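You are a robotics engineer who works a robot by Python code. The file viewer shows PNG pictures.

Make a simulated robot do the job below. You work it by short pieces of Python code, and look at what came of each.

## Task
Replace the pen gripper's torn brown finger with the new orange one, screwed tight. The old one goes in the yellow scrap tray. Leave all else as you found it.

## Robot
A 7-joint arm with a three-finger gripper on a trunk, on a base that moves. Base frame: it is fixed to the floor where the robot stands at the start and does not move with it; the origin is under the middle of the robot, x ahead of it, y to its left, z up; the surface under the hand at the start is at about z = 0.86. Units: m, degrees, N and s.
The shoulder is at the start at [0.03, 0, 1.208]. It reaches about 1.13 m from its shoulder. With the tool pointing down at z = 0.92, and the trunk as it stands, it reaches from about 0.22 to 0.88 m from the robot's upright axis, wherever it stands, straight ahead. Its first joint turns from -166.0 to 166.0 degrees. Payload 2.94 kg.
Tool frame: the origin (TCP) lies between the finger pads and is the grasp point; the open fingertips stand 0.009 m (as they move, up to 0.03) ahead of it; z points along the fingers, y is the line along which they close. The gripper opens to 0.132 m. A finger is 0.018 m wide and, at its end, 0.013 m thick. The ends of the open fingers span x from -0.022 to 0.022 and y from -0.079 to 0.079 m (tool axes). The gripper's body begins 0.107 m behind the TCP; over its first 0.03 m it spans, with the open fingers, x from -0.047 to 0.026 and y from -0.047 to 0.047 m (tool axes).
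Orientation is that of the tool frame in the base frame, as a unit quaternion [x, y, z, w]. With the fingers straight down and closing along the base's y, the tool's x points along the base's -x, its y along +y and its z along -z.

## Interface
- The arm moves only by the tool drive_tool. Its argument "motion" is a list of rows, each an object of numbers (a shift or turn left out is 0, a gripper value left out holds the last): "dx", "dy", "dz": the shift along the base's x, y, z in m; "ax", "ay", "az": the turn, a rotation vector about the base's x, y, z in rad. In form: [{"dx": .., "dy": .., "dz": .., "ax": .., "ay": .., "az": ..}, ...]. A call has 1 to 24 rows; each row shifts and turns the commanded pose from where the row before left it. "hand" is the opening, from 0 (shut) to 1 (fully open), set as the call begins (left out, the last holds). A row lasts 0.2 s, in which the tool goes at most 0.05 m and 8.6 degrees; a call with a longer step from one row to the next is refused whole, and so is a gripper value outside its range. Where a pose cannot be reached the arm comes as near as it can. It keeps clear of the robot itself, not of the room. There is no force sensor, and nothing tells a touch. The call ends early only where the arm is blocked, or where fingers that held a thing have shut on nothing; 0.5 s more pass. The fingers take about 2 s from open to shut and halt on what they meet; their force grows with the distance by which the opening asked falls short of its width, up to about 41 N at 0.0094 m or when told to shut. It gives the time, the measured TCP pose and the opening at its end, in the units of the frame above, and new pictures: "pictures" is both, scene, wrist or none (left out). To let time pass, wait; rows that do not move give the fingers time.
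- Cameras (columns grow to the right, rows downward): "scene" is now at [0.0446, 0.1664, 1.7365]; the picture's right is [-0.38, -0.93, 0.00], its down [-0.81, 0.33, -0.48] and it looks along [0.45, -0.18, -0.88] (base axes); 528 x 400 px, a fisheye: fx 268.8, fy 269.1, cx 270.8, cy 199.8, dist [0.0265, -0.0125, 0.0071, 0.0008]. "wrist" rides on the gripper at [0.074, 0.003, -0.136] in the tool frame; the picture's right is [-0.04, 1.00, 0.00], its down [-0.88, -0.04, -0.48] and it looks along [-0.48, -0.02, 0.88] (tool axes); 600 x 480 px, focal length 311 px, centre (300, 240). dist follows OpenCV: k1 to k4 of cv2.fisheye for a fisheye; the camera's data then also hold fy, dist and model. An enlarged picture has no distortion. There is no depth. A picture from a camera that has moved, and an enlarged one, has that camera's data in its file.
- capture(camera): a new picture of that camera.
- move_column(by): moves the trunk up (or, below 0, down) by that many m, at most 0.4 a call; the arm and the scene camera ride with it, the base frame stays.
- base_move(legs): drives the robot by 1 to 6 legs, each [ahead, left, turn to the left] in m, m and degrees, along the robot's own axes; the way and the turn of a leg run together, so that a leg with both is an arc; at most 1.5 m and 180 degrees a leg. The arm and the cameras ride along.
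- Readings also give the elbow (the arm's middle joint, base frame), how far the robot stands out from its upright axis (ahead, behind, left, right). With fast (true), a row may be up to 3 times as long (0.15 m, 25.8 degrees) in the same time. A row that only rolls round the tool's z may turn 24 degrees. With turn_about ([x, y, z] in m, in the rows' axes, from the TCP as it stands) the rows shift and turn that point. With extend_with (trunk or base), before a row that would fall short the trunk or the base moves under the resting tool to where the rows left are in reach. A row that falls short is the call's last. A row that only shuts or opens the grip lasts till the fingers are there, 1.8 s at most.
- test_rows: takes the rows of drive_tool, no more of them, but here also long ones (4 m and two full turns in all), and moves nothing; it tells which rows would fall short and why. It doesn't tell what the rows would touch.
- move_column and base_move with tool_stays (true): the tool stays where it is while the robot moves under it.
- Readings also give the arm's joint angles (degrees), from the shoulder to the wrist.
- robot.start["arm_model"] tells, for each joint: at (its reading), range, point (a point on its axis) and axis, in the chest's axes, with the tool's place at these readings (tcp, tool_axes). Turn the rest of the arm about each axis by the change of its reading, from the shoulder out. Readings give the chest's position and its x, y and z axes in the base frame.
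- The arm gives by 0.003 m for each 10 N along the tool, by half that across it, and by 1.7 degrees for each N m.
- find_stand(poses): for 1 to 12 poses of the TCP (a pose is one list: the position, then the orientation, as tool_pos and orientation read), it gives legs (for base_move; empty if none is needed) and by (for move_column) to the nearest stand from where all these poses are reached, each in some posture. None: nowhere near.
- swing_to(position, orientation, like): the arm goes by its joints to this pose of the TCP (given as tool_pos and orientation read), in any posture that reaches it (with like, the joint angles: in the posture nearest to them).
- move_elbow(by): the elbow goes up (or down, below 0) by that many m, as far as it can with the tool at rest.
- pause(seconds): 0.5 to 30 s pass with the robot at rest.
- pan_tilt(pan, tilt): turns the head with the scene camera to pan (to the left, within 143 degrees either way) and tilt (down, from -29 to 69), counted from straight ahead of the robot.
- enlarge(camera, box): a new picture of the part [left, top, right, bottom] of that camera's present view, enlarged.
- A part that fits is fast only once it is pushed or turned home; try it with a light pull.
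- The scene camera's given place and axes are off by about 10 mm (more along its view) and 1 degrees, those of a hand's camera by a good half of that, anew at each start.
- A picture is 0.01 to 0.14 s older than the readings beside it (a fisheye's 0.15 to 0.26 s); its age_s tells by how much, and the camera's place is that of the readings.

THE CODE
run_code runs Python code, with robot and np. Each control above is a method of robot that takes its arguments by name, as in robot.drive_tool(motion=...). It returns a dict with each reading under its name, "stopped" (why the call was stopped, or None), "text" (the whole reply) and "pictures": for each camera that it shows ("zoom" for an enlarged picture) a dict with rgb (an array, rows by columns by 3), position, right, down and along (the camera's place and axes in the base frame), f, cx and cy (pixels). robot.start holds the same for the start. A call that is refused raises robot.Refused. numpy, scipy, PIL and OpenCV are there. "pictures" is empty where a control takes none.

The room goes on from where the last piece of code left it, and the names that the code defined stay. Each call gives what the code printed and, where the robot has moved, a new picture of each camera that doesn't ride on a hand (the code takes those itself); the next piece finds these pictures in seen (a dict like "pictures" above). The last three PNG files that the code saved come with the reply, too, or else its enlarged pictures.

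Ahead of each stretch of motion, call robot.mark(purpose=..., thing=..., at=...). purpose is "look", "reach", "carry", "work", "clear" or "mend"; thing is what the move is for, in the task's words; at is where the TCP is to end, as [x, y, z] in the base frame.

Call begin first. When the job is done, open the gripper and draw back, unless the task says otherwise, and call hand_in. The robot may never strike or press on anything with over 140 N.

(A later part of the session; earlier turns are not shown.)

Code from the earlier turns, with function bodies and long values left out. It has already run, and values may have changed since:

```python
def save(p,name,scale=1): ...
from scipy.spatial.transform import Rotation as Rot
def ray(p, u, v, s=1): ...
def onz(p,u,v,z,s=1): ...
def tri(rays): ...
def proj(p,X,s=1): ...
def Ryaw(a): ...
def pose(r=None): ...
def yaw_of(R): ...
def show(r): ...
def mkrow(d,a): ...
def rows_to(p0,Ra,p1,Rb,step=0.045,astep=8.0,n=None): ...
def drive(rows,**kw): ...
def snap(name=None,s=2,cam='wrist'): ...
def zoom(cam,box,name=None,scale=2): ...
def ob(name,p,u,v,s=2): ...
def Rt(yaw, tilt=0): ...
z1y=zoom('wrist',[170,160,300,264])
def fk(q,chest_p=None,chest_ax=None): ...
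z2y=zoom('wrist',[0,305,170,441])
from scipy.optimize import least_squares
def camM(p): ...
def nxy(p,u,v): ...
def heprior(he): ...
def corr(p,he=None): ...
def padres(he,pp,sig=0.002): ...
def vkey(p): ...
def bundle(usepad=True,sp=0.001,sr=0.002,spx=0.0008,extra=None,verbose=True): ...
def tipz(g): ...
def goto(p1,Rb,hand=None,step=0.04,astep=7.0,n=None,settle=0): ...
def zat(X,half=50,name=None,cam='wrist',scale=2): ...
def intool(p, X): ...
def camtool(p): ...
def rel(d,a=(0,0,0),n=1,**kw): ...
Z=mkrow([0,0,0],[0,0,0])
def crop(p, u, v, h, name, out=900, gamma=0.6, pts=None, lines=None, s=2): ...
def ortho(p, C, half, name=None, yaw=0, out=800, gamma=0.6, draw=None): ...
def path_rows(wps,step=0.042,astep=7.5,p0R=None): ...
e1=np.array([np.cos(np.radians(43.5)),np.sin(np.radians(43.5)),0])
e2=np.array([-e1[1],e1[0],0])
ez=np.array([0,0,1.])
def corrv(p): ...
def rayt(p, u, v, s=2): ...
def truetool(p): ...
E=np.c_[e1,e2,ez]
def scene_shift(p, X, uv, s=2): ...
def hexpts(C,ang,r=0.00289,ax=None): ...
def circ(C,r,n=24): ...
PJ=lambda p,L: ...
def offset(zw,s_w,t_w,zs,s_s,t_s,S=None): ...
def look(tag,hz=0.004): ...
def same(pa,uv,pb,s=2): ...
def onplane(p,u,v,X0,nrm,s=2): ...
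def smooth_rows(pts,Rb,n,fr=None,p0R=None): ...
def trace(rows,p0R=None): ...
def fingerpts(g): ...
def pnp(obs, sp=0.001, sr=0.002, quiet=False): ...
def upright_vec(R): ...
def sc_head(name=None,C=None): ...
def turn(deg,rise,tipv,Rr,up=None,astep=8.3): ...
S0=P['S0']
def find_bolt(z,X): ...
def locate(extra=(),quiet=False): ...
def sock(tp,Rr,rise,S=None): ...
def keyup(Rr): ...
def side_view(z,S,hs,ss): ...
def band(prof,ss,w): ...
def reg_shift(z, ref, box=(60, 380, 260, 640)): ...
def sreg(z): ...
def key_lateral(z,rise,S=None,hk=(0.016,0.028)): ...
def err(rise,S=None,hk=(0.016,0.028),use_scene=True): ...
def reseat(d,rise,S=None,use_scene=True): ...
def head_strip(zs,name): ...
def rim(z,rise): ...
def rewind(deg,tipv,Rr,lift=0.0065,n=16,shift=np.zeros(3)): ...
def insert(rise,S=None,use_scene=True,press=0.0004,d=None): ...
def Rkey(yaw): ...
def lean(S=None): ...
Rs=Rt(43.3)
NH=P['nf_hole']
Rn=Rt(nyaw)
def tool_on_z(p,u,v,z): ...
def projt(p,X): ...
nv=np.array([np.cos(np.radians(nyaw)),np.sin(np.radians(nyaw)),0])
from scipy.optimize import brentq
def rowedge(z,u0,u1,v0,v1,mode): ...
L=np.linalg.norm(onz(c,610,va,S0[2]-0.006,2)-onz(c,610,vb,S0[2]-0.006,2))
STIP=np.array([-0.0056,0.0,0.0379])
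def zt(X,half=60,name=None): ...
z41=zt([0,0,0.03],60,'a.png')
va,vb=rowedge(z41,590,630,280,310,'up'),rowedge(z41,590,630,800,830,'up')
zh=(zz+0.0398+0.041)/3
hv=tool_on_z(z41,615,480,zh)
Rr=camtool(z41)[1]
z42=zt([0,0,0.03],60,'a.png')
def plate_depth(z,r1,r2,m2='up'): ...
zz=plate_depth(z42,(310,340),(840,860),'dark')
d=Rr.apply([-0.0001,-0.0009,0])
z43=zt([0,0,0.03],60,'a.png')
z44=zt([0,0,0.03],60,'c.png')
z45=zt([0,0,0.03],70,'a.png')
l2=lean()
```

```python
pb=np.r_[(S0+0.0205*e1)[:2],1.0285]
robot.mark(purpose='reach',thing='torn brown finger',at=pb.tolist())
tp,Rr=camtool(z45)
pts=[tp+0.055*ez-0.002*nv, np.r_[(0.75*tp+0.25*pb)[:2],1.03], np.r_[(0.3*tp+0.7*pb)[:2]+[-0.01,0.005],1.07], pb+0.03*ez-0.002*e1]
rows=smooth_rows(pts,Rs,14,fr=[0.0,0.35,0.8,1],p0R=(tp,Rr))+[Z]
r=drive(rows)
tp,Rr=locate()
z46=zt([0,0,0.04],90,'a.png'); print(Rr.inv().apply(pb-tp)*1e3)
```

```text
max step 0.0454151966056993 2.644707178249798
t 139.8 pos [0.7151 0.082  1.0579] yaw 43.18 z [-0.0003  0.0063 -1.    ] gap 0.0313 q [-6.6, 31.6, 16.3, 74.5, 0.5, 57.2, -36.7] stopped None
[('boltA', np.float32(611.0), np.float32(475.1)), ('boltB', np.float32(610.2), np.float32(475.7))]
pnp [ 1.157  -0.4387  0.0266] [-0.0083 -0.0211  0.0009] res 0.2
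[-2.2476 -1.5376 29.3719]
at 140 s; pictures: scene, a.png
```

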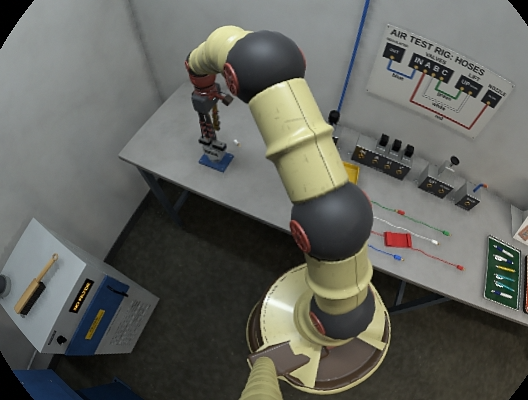

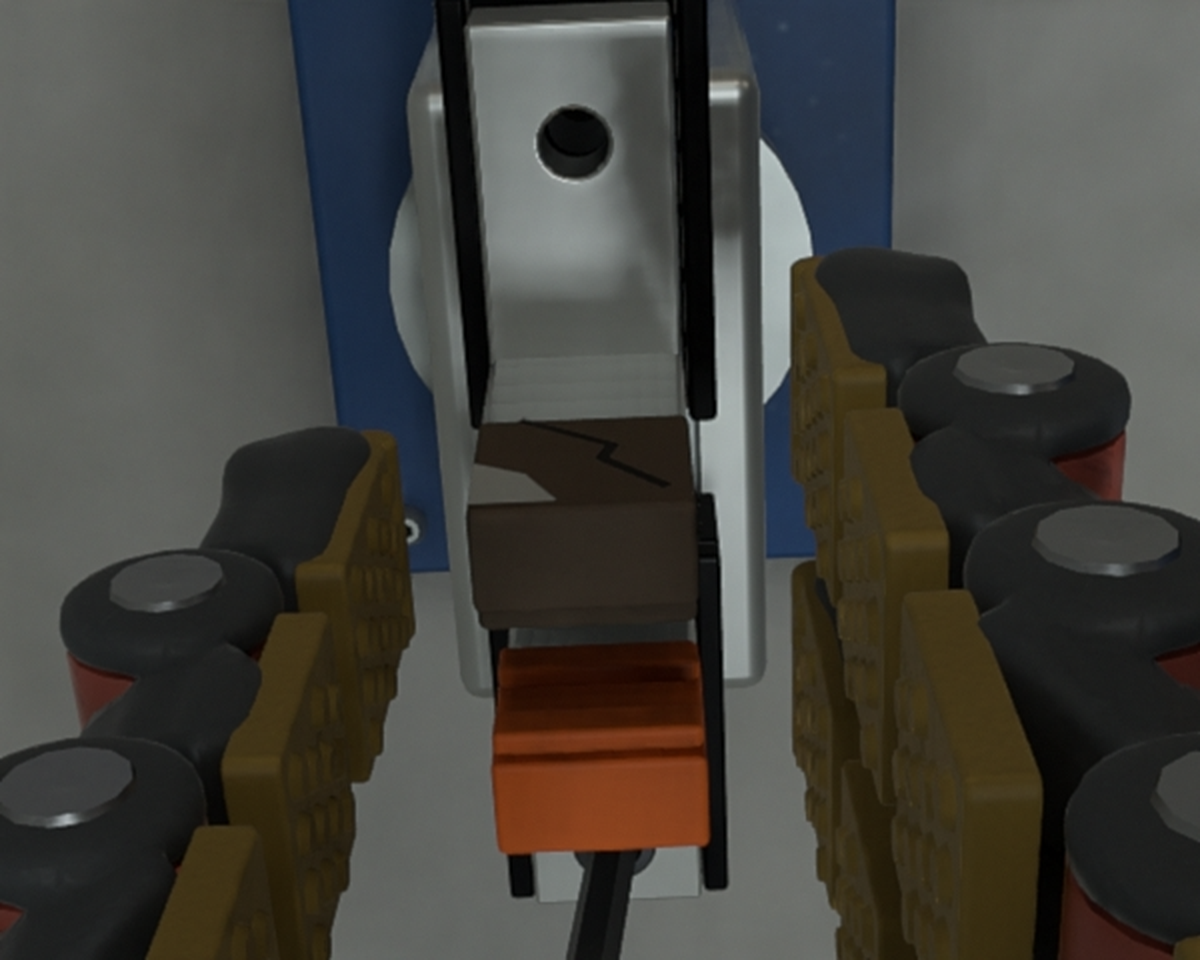

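```python
c=corrv(z46)
for uv in [(468,507),(696,501),(477,625),(497,733),(704,728)]: print(uv,(onz(c,*uv,1.0158,2)-S0)@E*1e3)
d=pb-tp
r=drive([mkrow(np.r_[d[:2],d[2]*0.3],[0,0,0]),mkrow([0,0,d[2]*0.45],[0,0,0]),mkrow([0,0,d[2]*0.25],[0,0,0])])
tp,Rr=locate(); print(Rr.inv().apply(pb-tp)*1e3)
z47=zt([0,0,0.03],100,'a.png')
```

```text
(468, 507) [ 21.3193 -10.2222  32.5433]
(696, 501) [21.7311  9.8979 32.5433]
(477, 625) [ 33.0854 -10.4092  32.5433]
(497, 733) [44.567  -9.4926 32.5433]
(704, 728) [45.0185  9.8877 32.5433]
t 140.8 pos [0.7184 0.0813 1.0292] yaw 43.18 z [-0.0003  0.0063 -1.    ] gap 0.0313 q [-6.5, 33.4, 17.3, 74.1, 0.5, 54.9, -36.8] stopped None
[('boltA', np.float32(594.8), np.float32(474.7)), ('boltB', np.float32(590.4), np.float32(467.0))]
pnp [ 0.2337  0.7619 -0.3972] [ 0.0113 -0.0034  0.0058] res 0.4
[-0.6078  1.7346  0.6086]
at 141 s; pictures: scene, a.png
```

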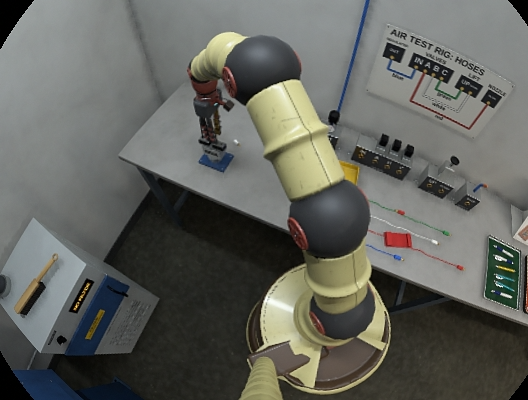

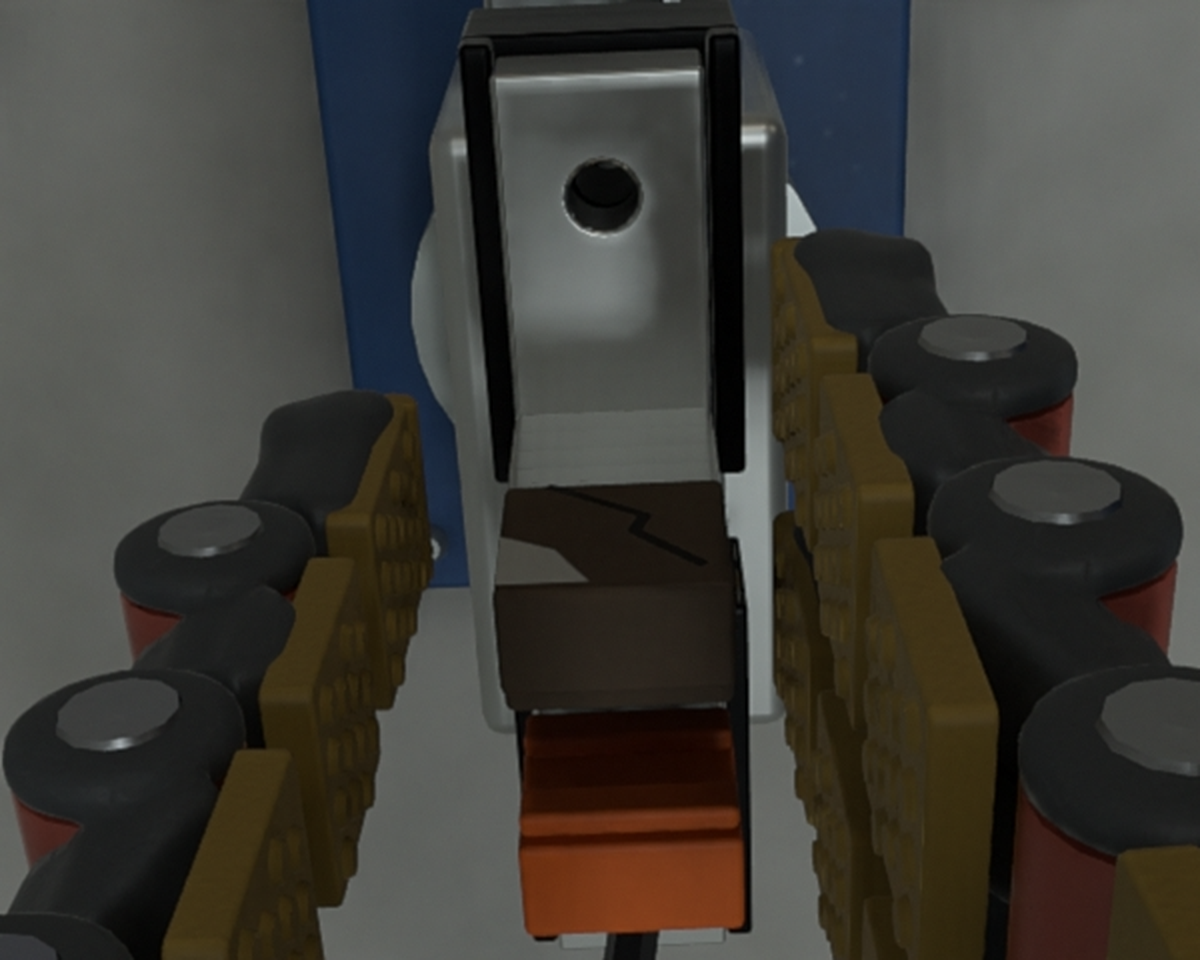

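```python
r=drive([mkrow(Rr.apply([0,0.0013,0]),[0,0,0]),Z,Z],hand=0.10)
tp,Rr=locate(); print(Rr.inv().apply(pb-tp)*1e3); BGRIP=(tp,Rr)
z48=zt([0,0,0.03],100,'a.png')
c=corrv(z1y); c2=corrv(z2y)
Y=[onz(c,*uv,0.885,1) for uv in [(58,134),(471,74),(522,388),(158,436)]]; print(np.array(Y),np.mean(Y,0),np.linalg.norm(Y[0]-Y[1]),np.linalg.norm(Y[1]-Y[2]),np.degrees(np.arctan2(*(Y[1]-Y[0])[1::-1])))
save(z2y,'b.png',2)
```

```text
t 141.5 pos [0.7178 0.0833 1.0283] yaw 43.18 z [-0.0015  0.0037 -1.    ] gap 0.0205 q [-6.7, 33.4, 17.3, 74.1, 0.4, 54.9, -36.6] stopped None
[('boltA', np.float32(608.5), np.float32(479.7)), ('boltB', np.float32(604.4), np.float32(471.7))]
pnp [ 0.6112 -0.3054  0.0871] [-0.0057 -0.0109  0.0061] res 0.4
[0.2182 0.412  0.2723]
[[ 0.3927 -0.349   0.885 ]
 [ 0.4753 -0.2525  0.885 ]
 [ 0.5553 -0.3249  0.885 ]
 [ 0.474  -0.4197  0.885 ]] [ 0.4743 -0.3365  0.885 ] 0.12700364459724908 0.10792690418222134 49.423212136520036
at 142 s; pictures: scene, a.png, b.png
```

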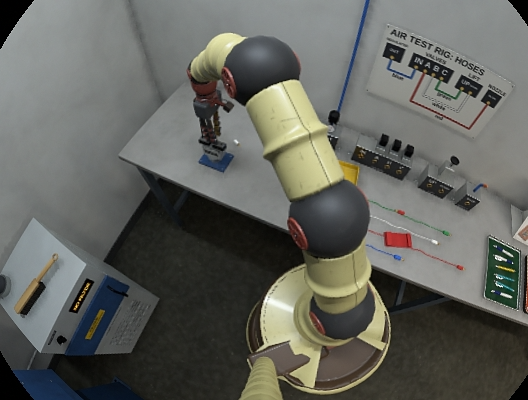

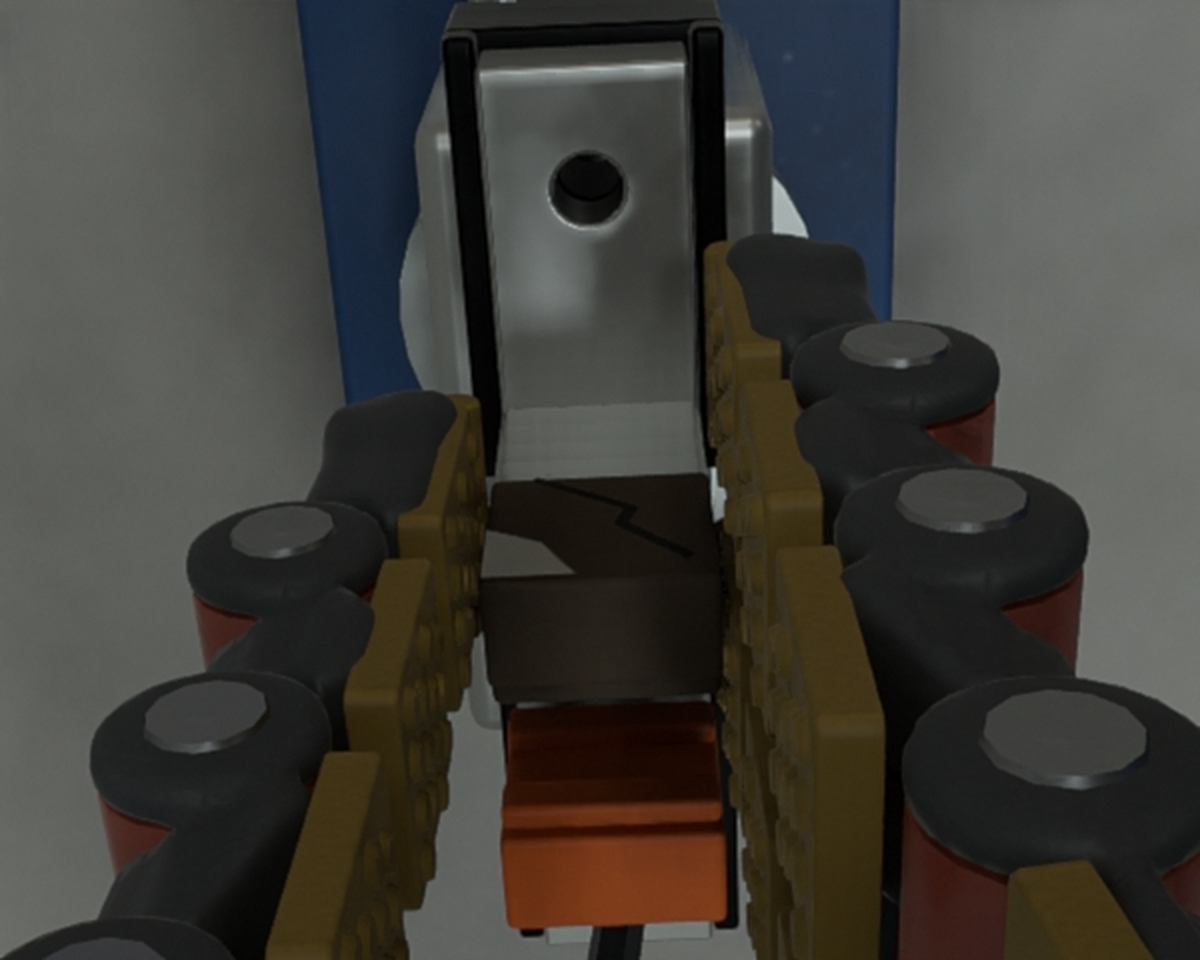

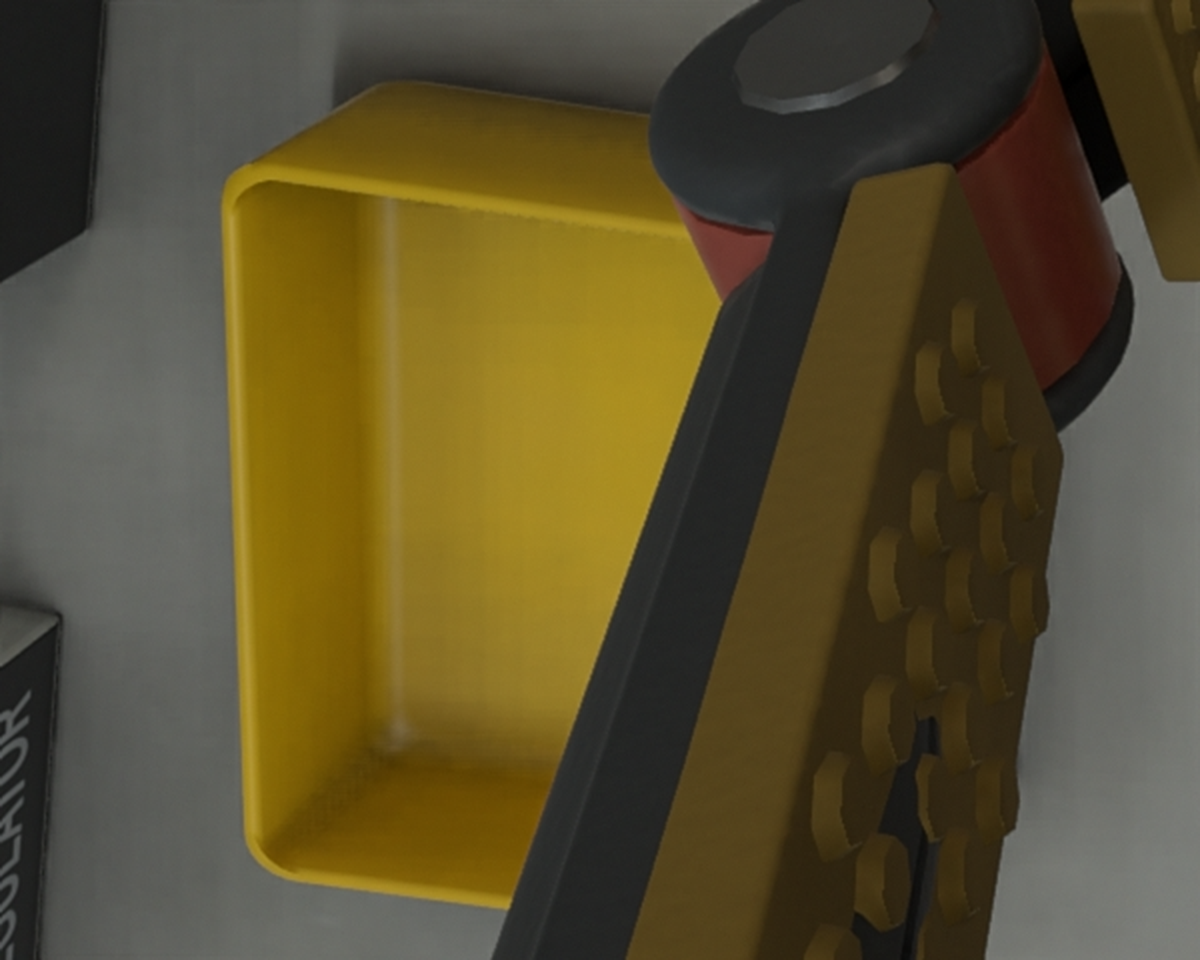

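```python
X1,e=tri([ray(c,158,436,1),ray(c2,228,172,2)]); X2,e2_=tri([ray(c,522,388,1),ray(c2,255,865,2)]); print(X1,e,X2,e2_)
zr=(X1[2]+X2[2])/2; Y=[onz(c,*uv,zr,1) for uv in [(58,134),(471,74),(522,388),(158,436)]]; YC=np.mean(Y,0); print(YC)
py=np.r_[(YC+0.01*e1+0.004*e2)[:2],0.9235]
robot.mark(purpose='carry',thing='torn brown finger to the yellow scrap tray',at=py.tolist())
pts=[tp+0.018*ez, tp+0.03*ez-0.06*e1, np.r_[(0.55*tp+0.45*py)[:2]+[-0.02,0.01],1.04], np.r_[(0.25*tp+0.75*py)[:2]+[-0.015,0.008],1.015], np.r_[(0.04*tp+0.96*py)[:2],0.985], py+0.012*ez]
rows=smooth_rows(pts,Rs,21,p0R=(tp,Rr))
r=drive(rows)
w49=snap('w.png')
z49s=zat(YC,30,'b.png',cam='scene')
h18=sc_head(); crop(h18,420,570,170,'c.png')
```

```text
[ 0.4737 -0.418   0.8877] [0.0002, 0.0002] [ 0.554  -0.3232  0.889 ] [0.0001, 0.0001]
[ 0.4738 -0.3349  0.8884]
max step 0.051469571867848486 0.01888501277089237
Traceback (most recent call last):
  File "code71", line 8, in <module>
    r=drive(rows)
  File "code6", line 19, in drive
    r=robot.drive_tool(motion=rows,**kw); state['r']=r; show(r); return r
Refused: row 10 steps farther than a row can; nothing moved
at 142 s; pictures: scene
```

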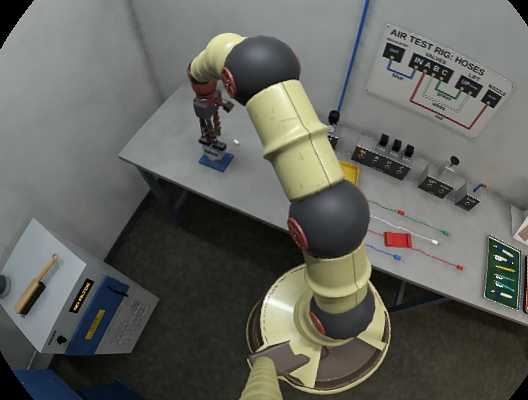

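```python
rows=smooth_rows(pts,Rs,23,p0R=(tp,Rr))
r=drive(rows)
w49=snap('w.png')
z49s=zat(YC,30,'b.png',cam='scene')
h18=sc_head(); crop(h18,420,570,170,'c.png')
```

```text
max step 0.046768715914665304 0.017242837747336526
t 147.3 pos [ 0.4765 -0.3237  0.9337] yaw 43.07 z [ 0.003   0.0033 -1.    ] gap 0.0205 q [36.1, 22.1, 28.1, 96.2, 0.6, 33.3, -79.7] stopped None
at 147 s; pictures: scene, w.png, b.png, c.png
```

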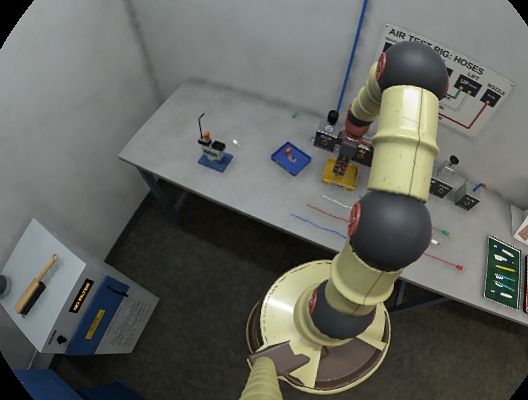

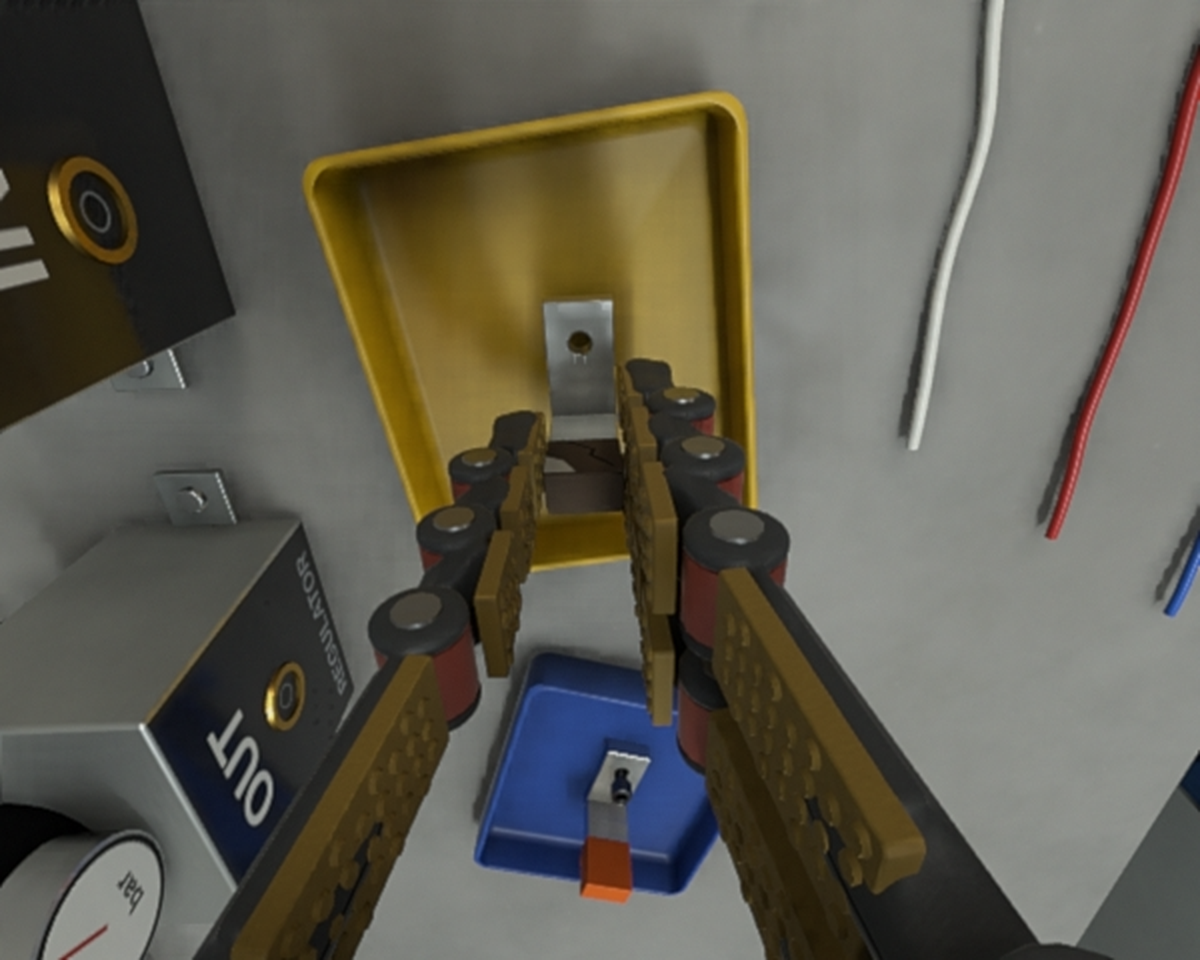

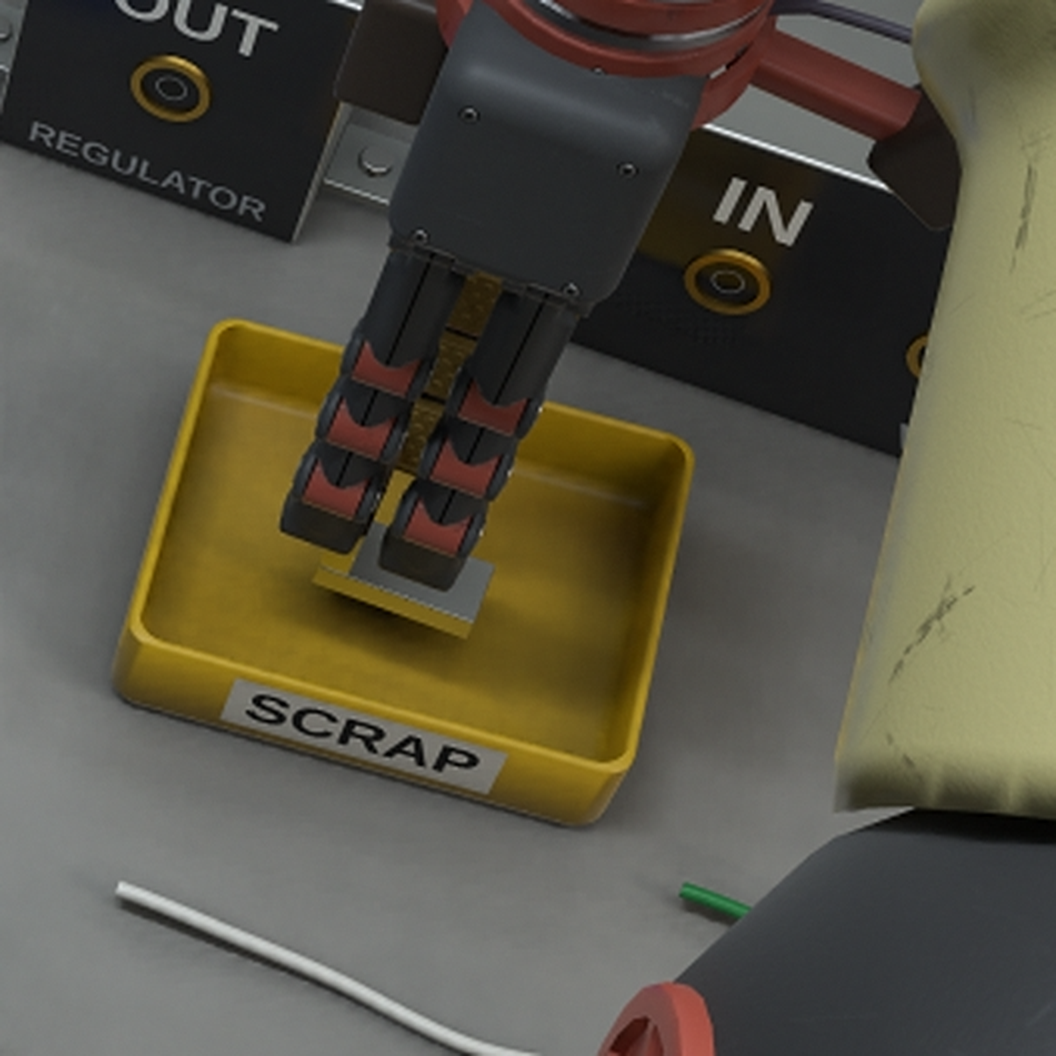

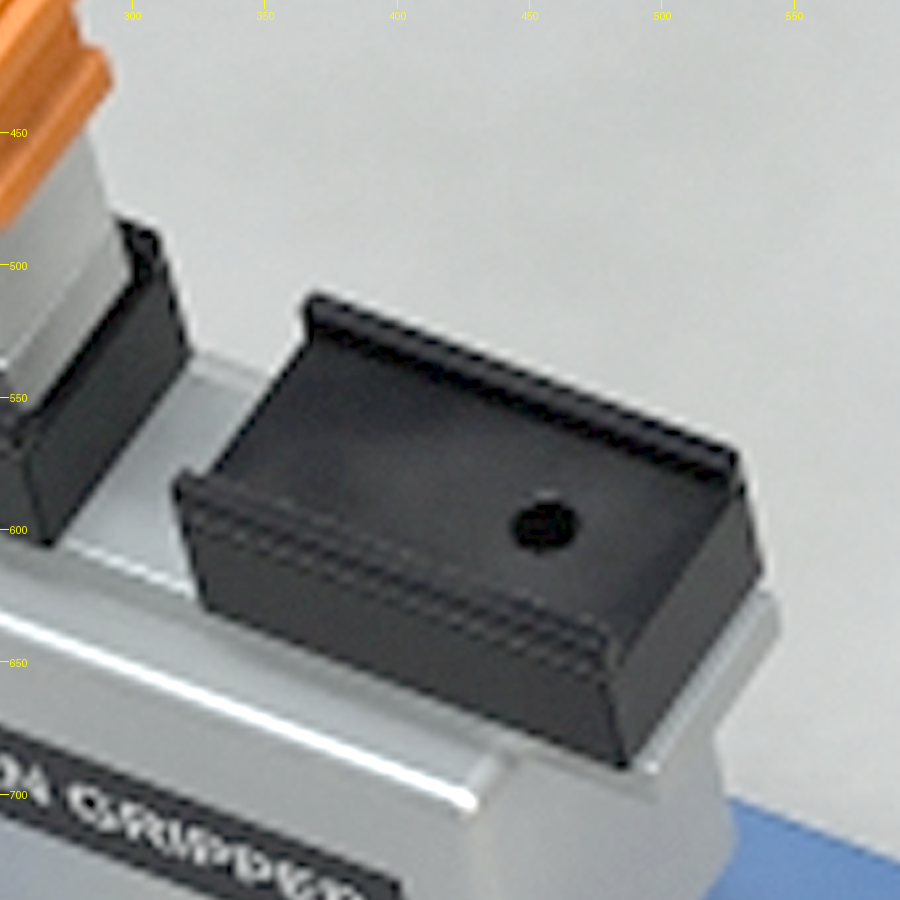

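```python
zc=(camtool(w49)[0][2]+pose()[0][2])/2; print(zc)
dz=0.9228-zc
r=drive([mkrow([0,0,dz*0.6],[0,0,0]),mkrow([0,0,dz*0.4],[0,0,0])])
robot.mark(purpose='clear',thing='torn brown finger in the scrap tray',at=(py+0.035*ez).tolist())
r=drive([Z],hand=0.24)
w50=snap('c.png')
pnf=np.r_[(NH+0.0205*nv)[:2],0.9229]
robot.mark(purpose='reach',thing='new orange finger',at=pnf.tolist())
tp=(camtool(w50)[0]+pose()[0])/2; Rr=camtool(w50)[1]
pts=[tp+0.032*ez, 0.72*tp+0.28*pnf+0.05*ez+0.01*e2, 0.28*tp+0.72*pnf+0.05*ez+0.008*e2, pnf+0.03*ez]
rows=smooth_rows(pts,Rn,11,fr=[0,0.35,0.75,1],p0R=(tp,Rr))+[Z]
r=drive(rows)
z51=zt([0.01,0,0.05],90,'a.png'); print(intool(z51,pnf)*1e3)
z51s=zat(YC,30,'b.png',cam='scene')
```

```text
0.9340122580839905
t 148.2 pos [ 0.4777 -0.3224  0.924 ] yaw 43.07 z [ 0.003   0.0033 -1.    ] gap 0.0205 q [36.1, 22.9, 28.6, 95.8, 0.6, 32.4, -79.7] stopped None
t 149.1 pos [ 0.4762 -0.3215  0.923 ] yaw 43.69 z [ 0.0022  0.0052 -1.    ] gap 0.0316 q [36.1, 23.0, 28.6, 95.8, 0.6, 32.4, -80.2] stopped None
max step 0.03503190947059249 3.0738136600644888
t 152.0 pos [ 0.6238 -0.1829  0.9546] yaw 24.96 z [ 0.0033 -0.0054 -1.    ] gap 0.0316 q [17.2, 28.4, 24.1, 85.9, -0.4, 41.1, -41.8] stopped None
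[-1.0376  1.5269 31.1892]
at 152 s; pictures: scene, c.png, a.png, b.png
```

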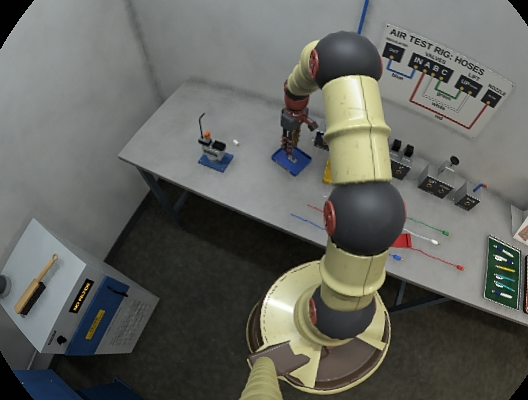

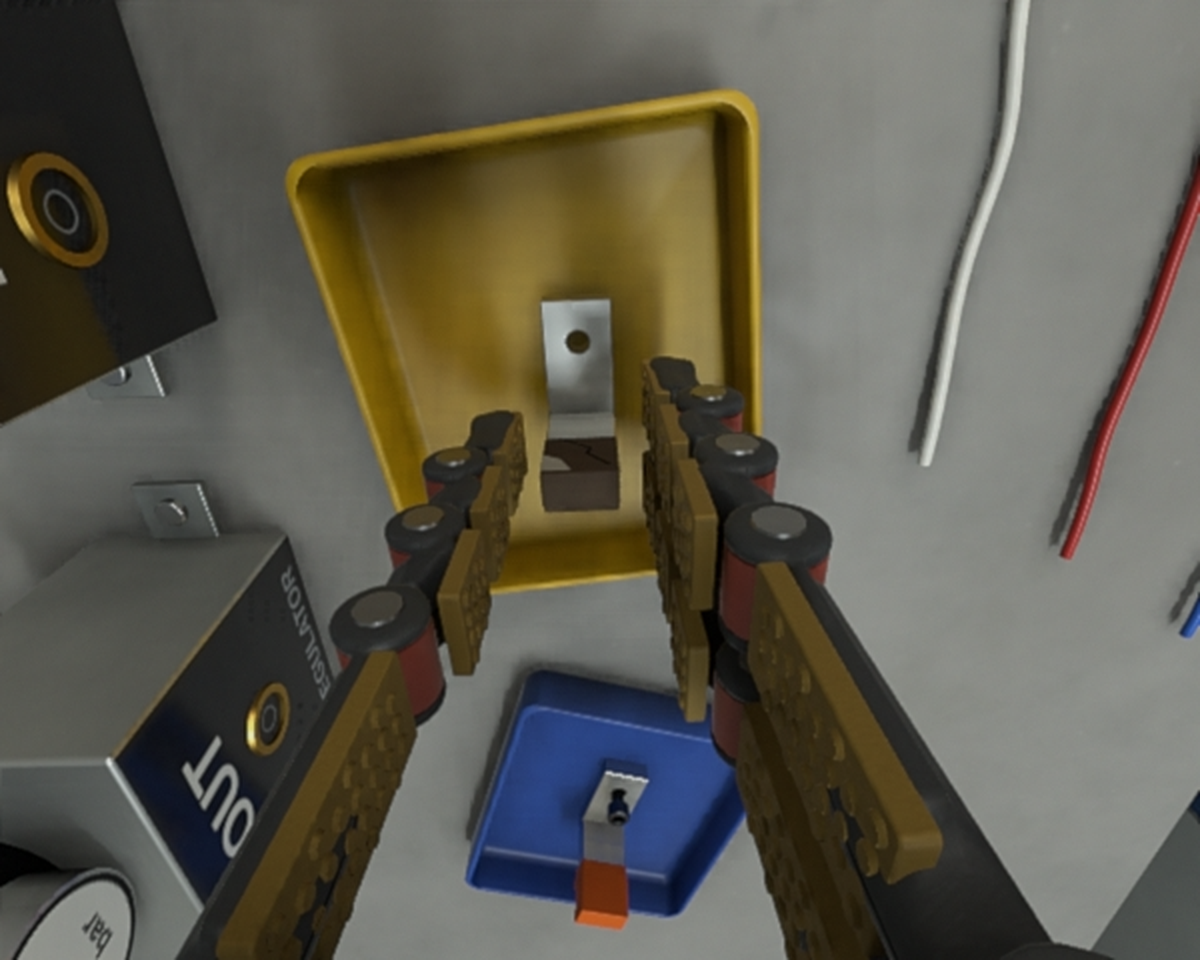

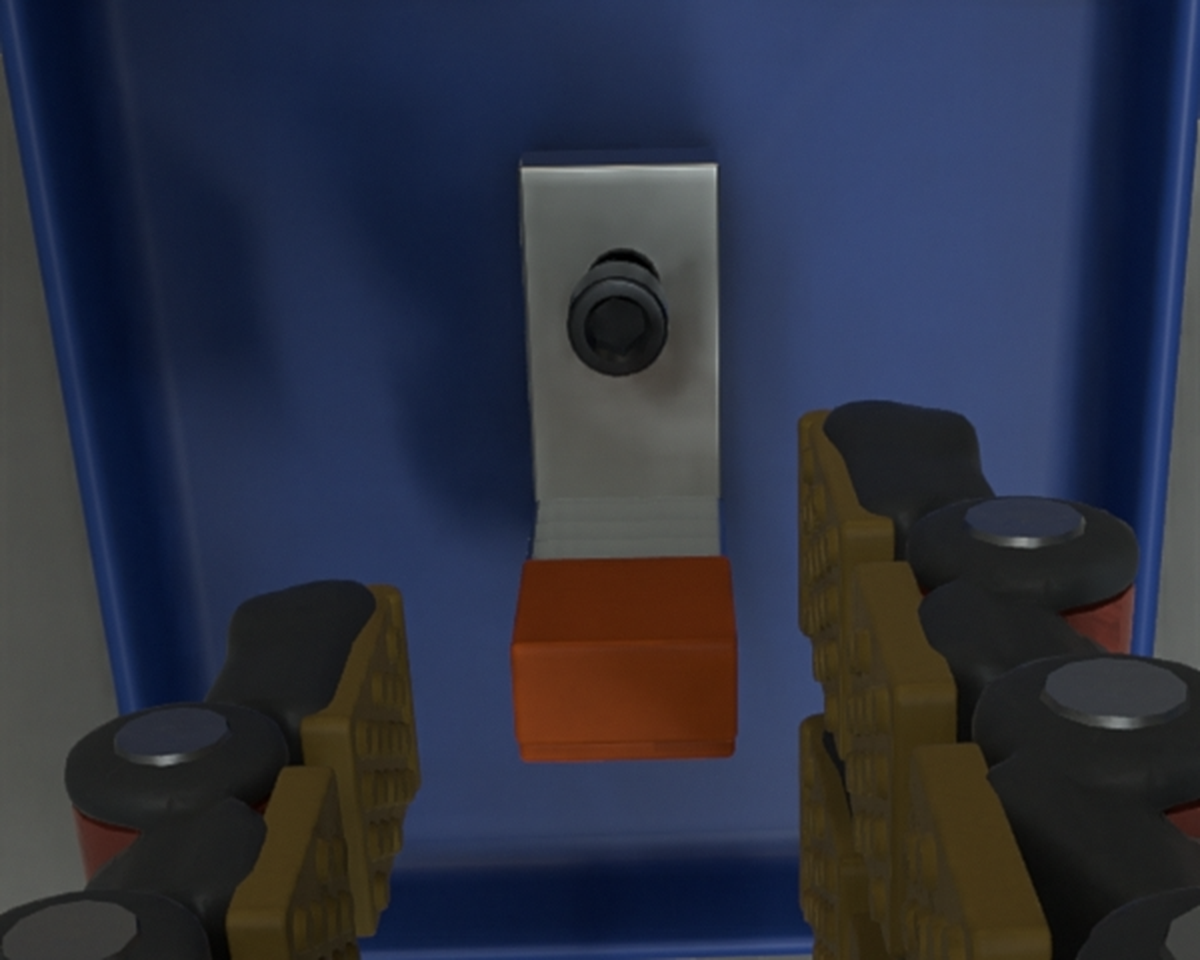

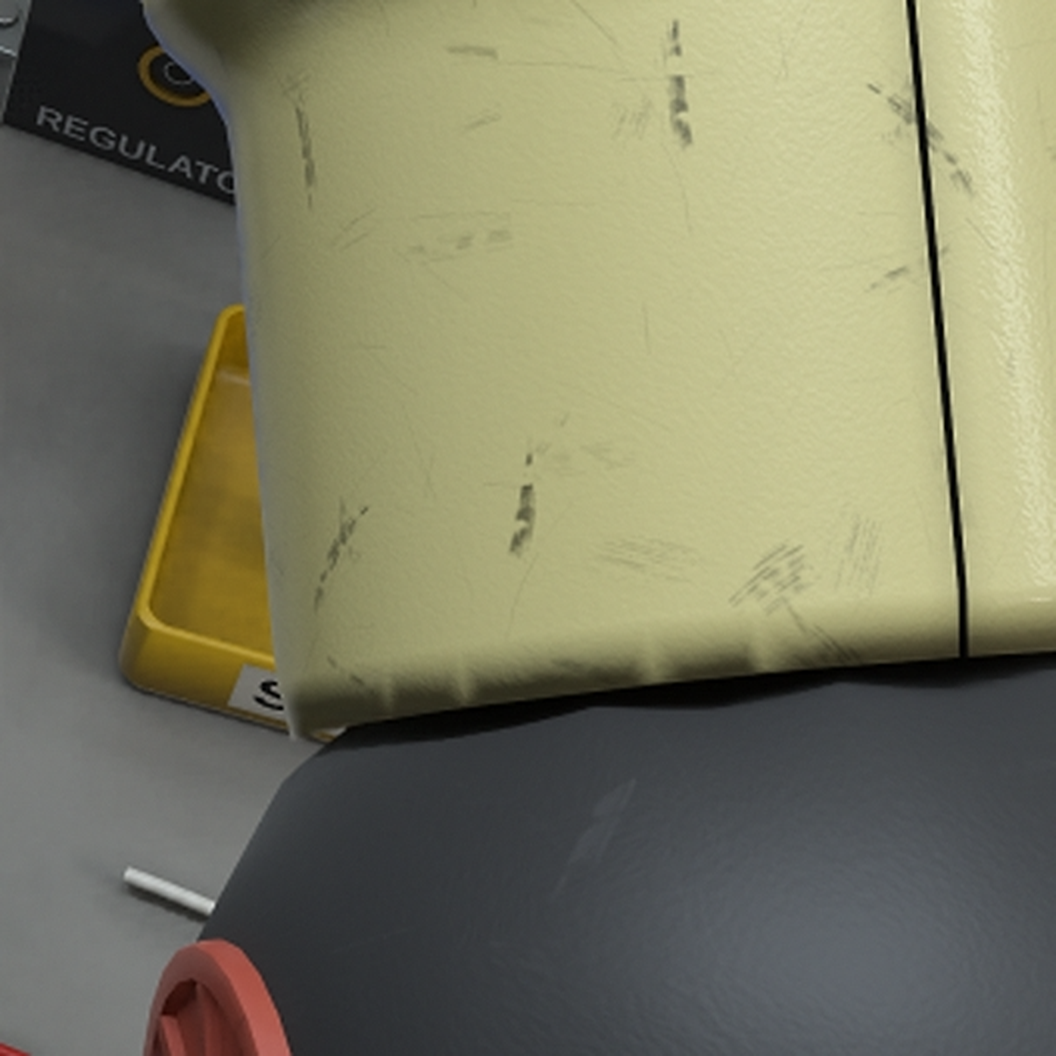

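```python
FM=dict(eL=(-0.0119,-0.0099,0),eR=(-0.0119,0.0099,0),uL=(0.022,-0.0097,0),uR=(0.022,0.0097,0),sL=(0.0218,-0.010,0.0183),sR=(0.0218,0.010,0.0183),tL=(0.0219,-0.0101,0.0385),tR=(0.0219,0.0101,0.0385))
def fitfinger(z,pts,R0t=None,sr=0.004):
    # returns hole (plate top) in tool frame and the finger's turn (tool axes)
    R0t=R0t or Rot.identity()
    def f(x):
        Rf=Rot.from_rotvec(x[3:])*R0t
        return np.r_[np.concatenate([(projt(z,x[:3]+Rf.apply(np.array(FM[k])*[-1,1,-1]))-uv)/1.5 for k,uv in pts.items()]),x[3:5]/sr,x[5]/0.05]
    s=least_squares(f,[0.02,0,0.06,0,0,0],x_scale=0.001); Rf=Rot.from_rotvec(s.x[3:])*R0t
    print('hole in tool',s.x[:3]*1e3,'turn',np.degrees(Rf.as_rotvec()),'res',np.abs(s.fun).max().round(1)); return s.x[:3],Rf
def level(p):
    Rr=camtool(p)[1]; return Rot.from_rotvec(np.cross([0,0,1.],Rr.inv().apply([0,0,-1.])))
hb,_=fitfinger(z48,dict(eL=(478,69),eR=(687,62),uL=(503,409),uR=(696,402),sL=(492,484),sR=(708,475),tL=(480,579),tR=(719,571)),level(z48))
print(BGRIP[1].inv().apply(S0-0.006*ez-BGRIP[0])*1e3)
hn,Rf=fitfinger(z51,dict(eL=(519,164),eR=(718,163),uL=(537,499),uR=(720,497),sL=(524,562),sR=(730,557),tL=(513,645),tR=(736,638)),level(z51))
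Rr=camtool(z51)[1]; dR=Rf
d=Rr.apply(hn-Rf.apply([0.0203,0,0.0512])); a_=Rr.apply(Rf.as_rotvec()); print(d*1e3,np.degrees(a_))
r=drive([mkrow(np.r_[d[:2],d[2]*0.3],a_),mkrow([0,0,d[2]*0.45],[0,0,0]),mkrow([0,0,d[2]*0.25],[0,0,0]),Z])
z52=zt([0,0,0.03],100,'a.png')
```

```text
hole in tool [20.6702 -0.1407 51.5065] turn [ 0.5608 -0.4383  0.0528] res 2.1
[20.7163 -0.0345 51.5144]
hole in tool [19.0454  2.022  82.3607] turn [-0.3635 -0.3221  0.8661] res 2.2
[  0.2888   1.4392 -31.0608] [ 0.4655 -0.1453 -0.865 ]
t 152.9 pos [ 0.6263 -0.183   0.9221] yaw 24.01 z [ 0.0055  0.0032 -1.    ] gap 0.0316 q [17.3, 30.9, 25.2, 84.8, 0.5, 38.5, -41.6] stopped None
at 153 s; pictures: scene, a.png
```

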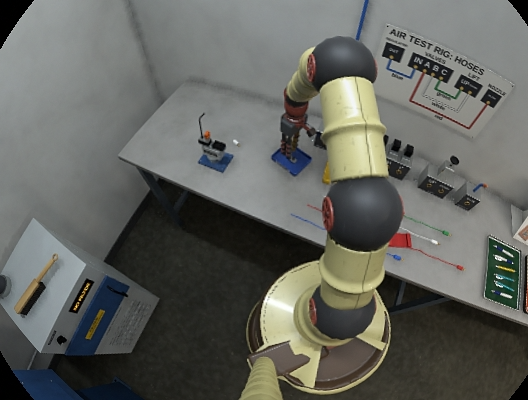

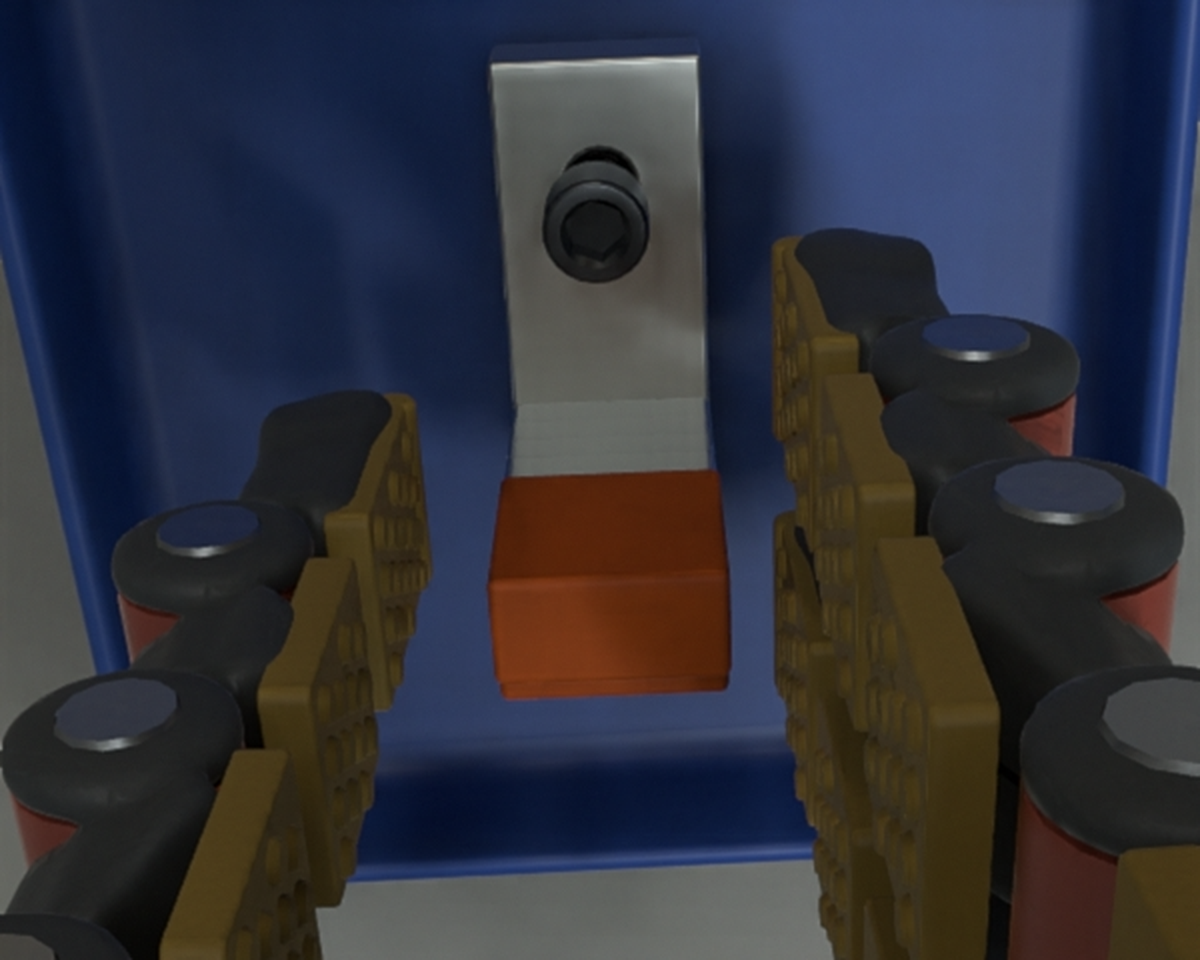

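```python
hn,Rf=fitfinger(z52,dict(eL=(490,63),eR=(700,56),uL=(516,405),uR=(708,398),sL=(503,480),sR=(719,471),tL=(489,578),tR=(728,568)),level(z52))
Rr=camtool(z52)[1]
r=drive([mkrow(Rr.apply([(hn[0]-0.0204)*0.8,hn[1]*0.7,0]),[0,0,0]),Z,Z],hand=0.08)
z53=zt([0,0,0.03],100,'c.png')
robot.mark(purpose='carry',thing='new orange finger to the pen gripper jaw',at=pb.tolist())
tp=(camtool(z53)[0]+pose()[0])/2
ppre=pb+0.024*ez-0.006*e1
pts=[tp+0.025*ez, np.r_[(0.9*tp+0.1*pb)[:2],0.995], np.r_[(0.6*tp+0.4*pb)[:2]+[-0.012,0.004],1.05], np.r_[(0.22*tp+0.78*pb)[:2]+[-0.022,0.008],1.068], ppre]
rows=smooth_rows(pts,Rs,18,fr=[0.0,0.15,0.5,0.9,1],p0R=(tp,Rr))+[Z]
r=drive(rows)
tp,Rr=locate()
z54=zt([0.01,0,0.04],100,'a.png')
z54s=zat(S0+0.02*ez,25,'b.png',cam='scene')
```

```text
hole in tool [21.2866  1.0434 50.9166] turn [-0.0041 -0.2426 -0.0749] res 1.8
t 154.4 pos [ 0.6259 -0.1827  0.9226] yaw 24.01 z [ 0.0035  0.0028 -1.    ] gap 0.0205 q [17.3, 30.9, 25.2, 84.9, 0.5, 38.6, -41.6] stopped None
max step 0.03400322204472023 2.516633292940069
t 158.7 pos [0.7127 0.0824 1.0532] yaw 43.07 z [ 0.0004  0.0045 -1.    ] gap 0.0205 q [-6.7, 31.3, 17.1, 74.7, 0.3, 56.5, -36.6] stopped None
[('boltA', np.float32(593.1), np.float32(479.5)), ('boltB', np.float32(590.5), np.float32(479.3))]
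pnp [-0.3616  0.1368 -0.1441] [0.0017 0.0062 0.0063] res 0.3
at 159 s; pictures: scene, c.png, a.png, b.png
```

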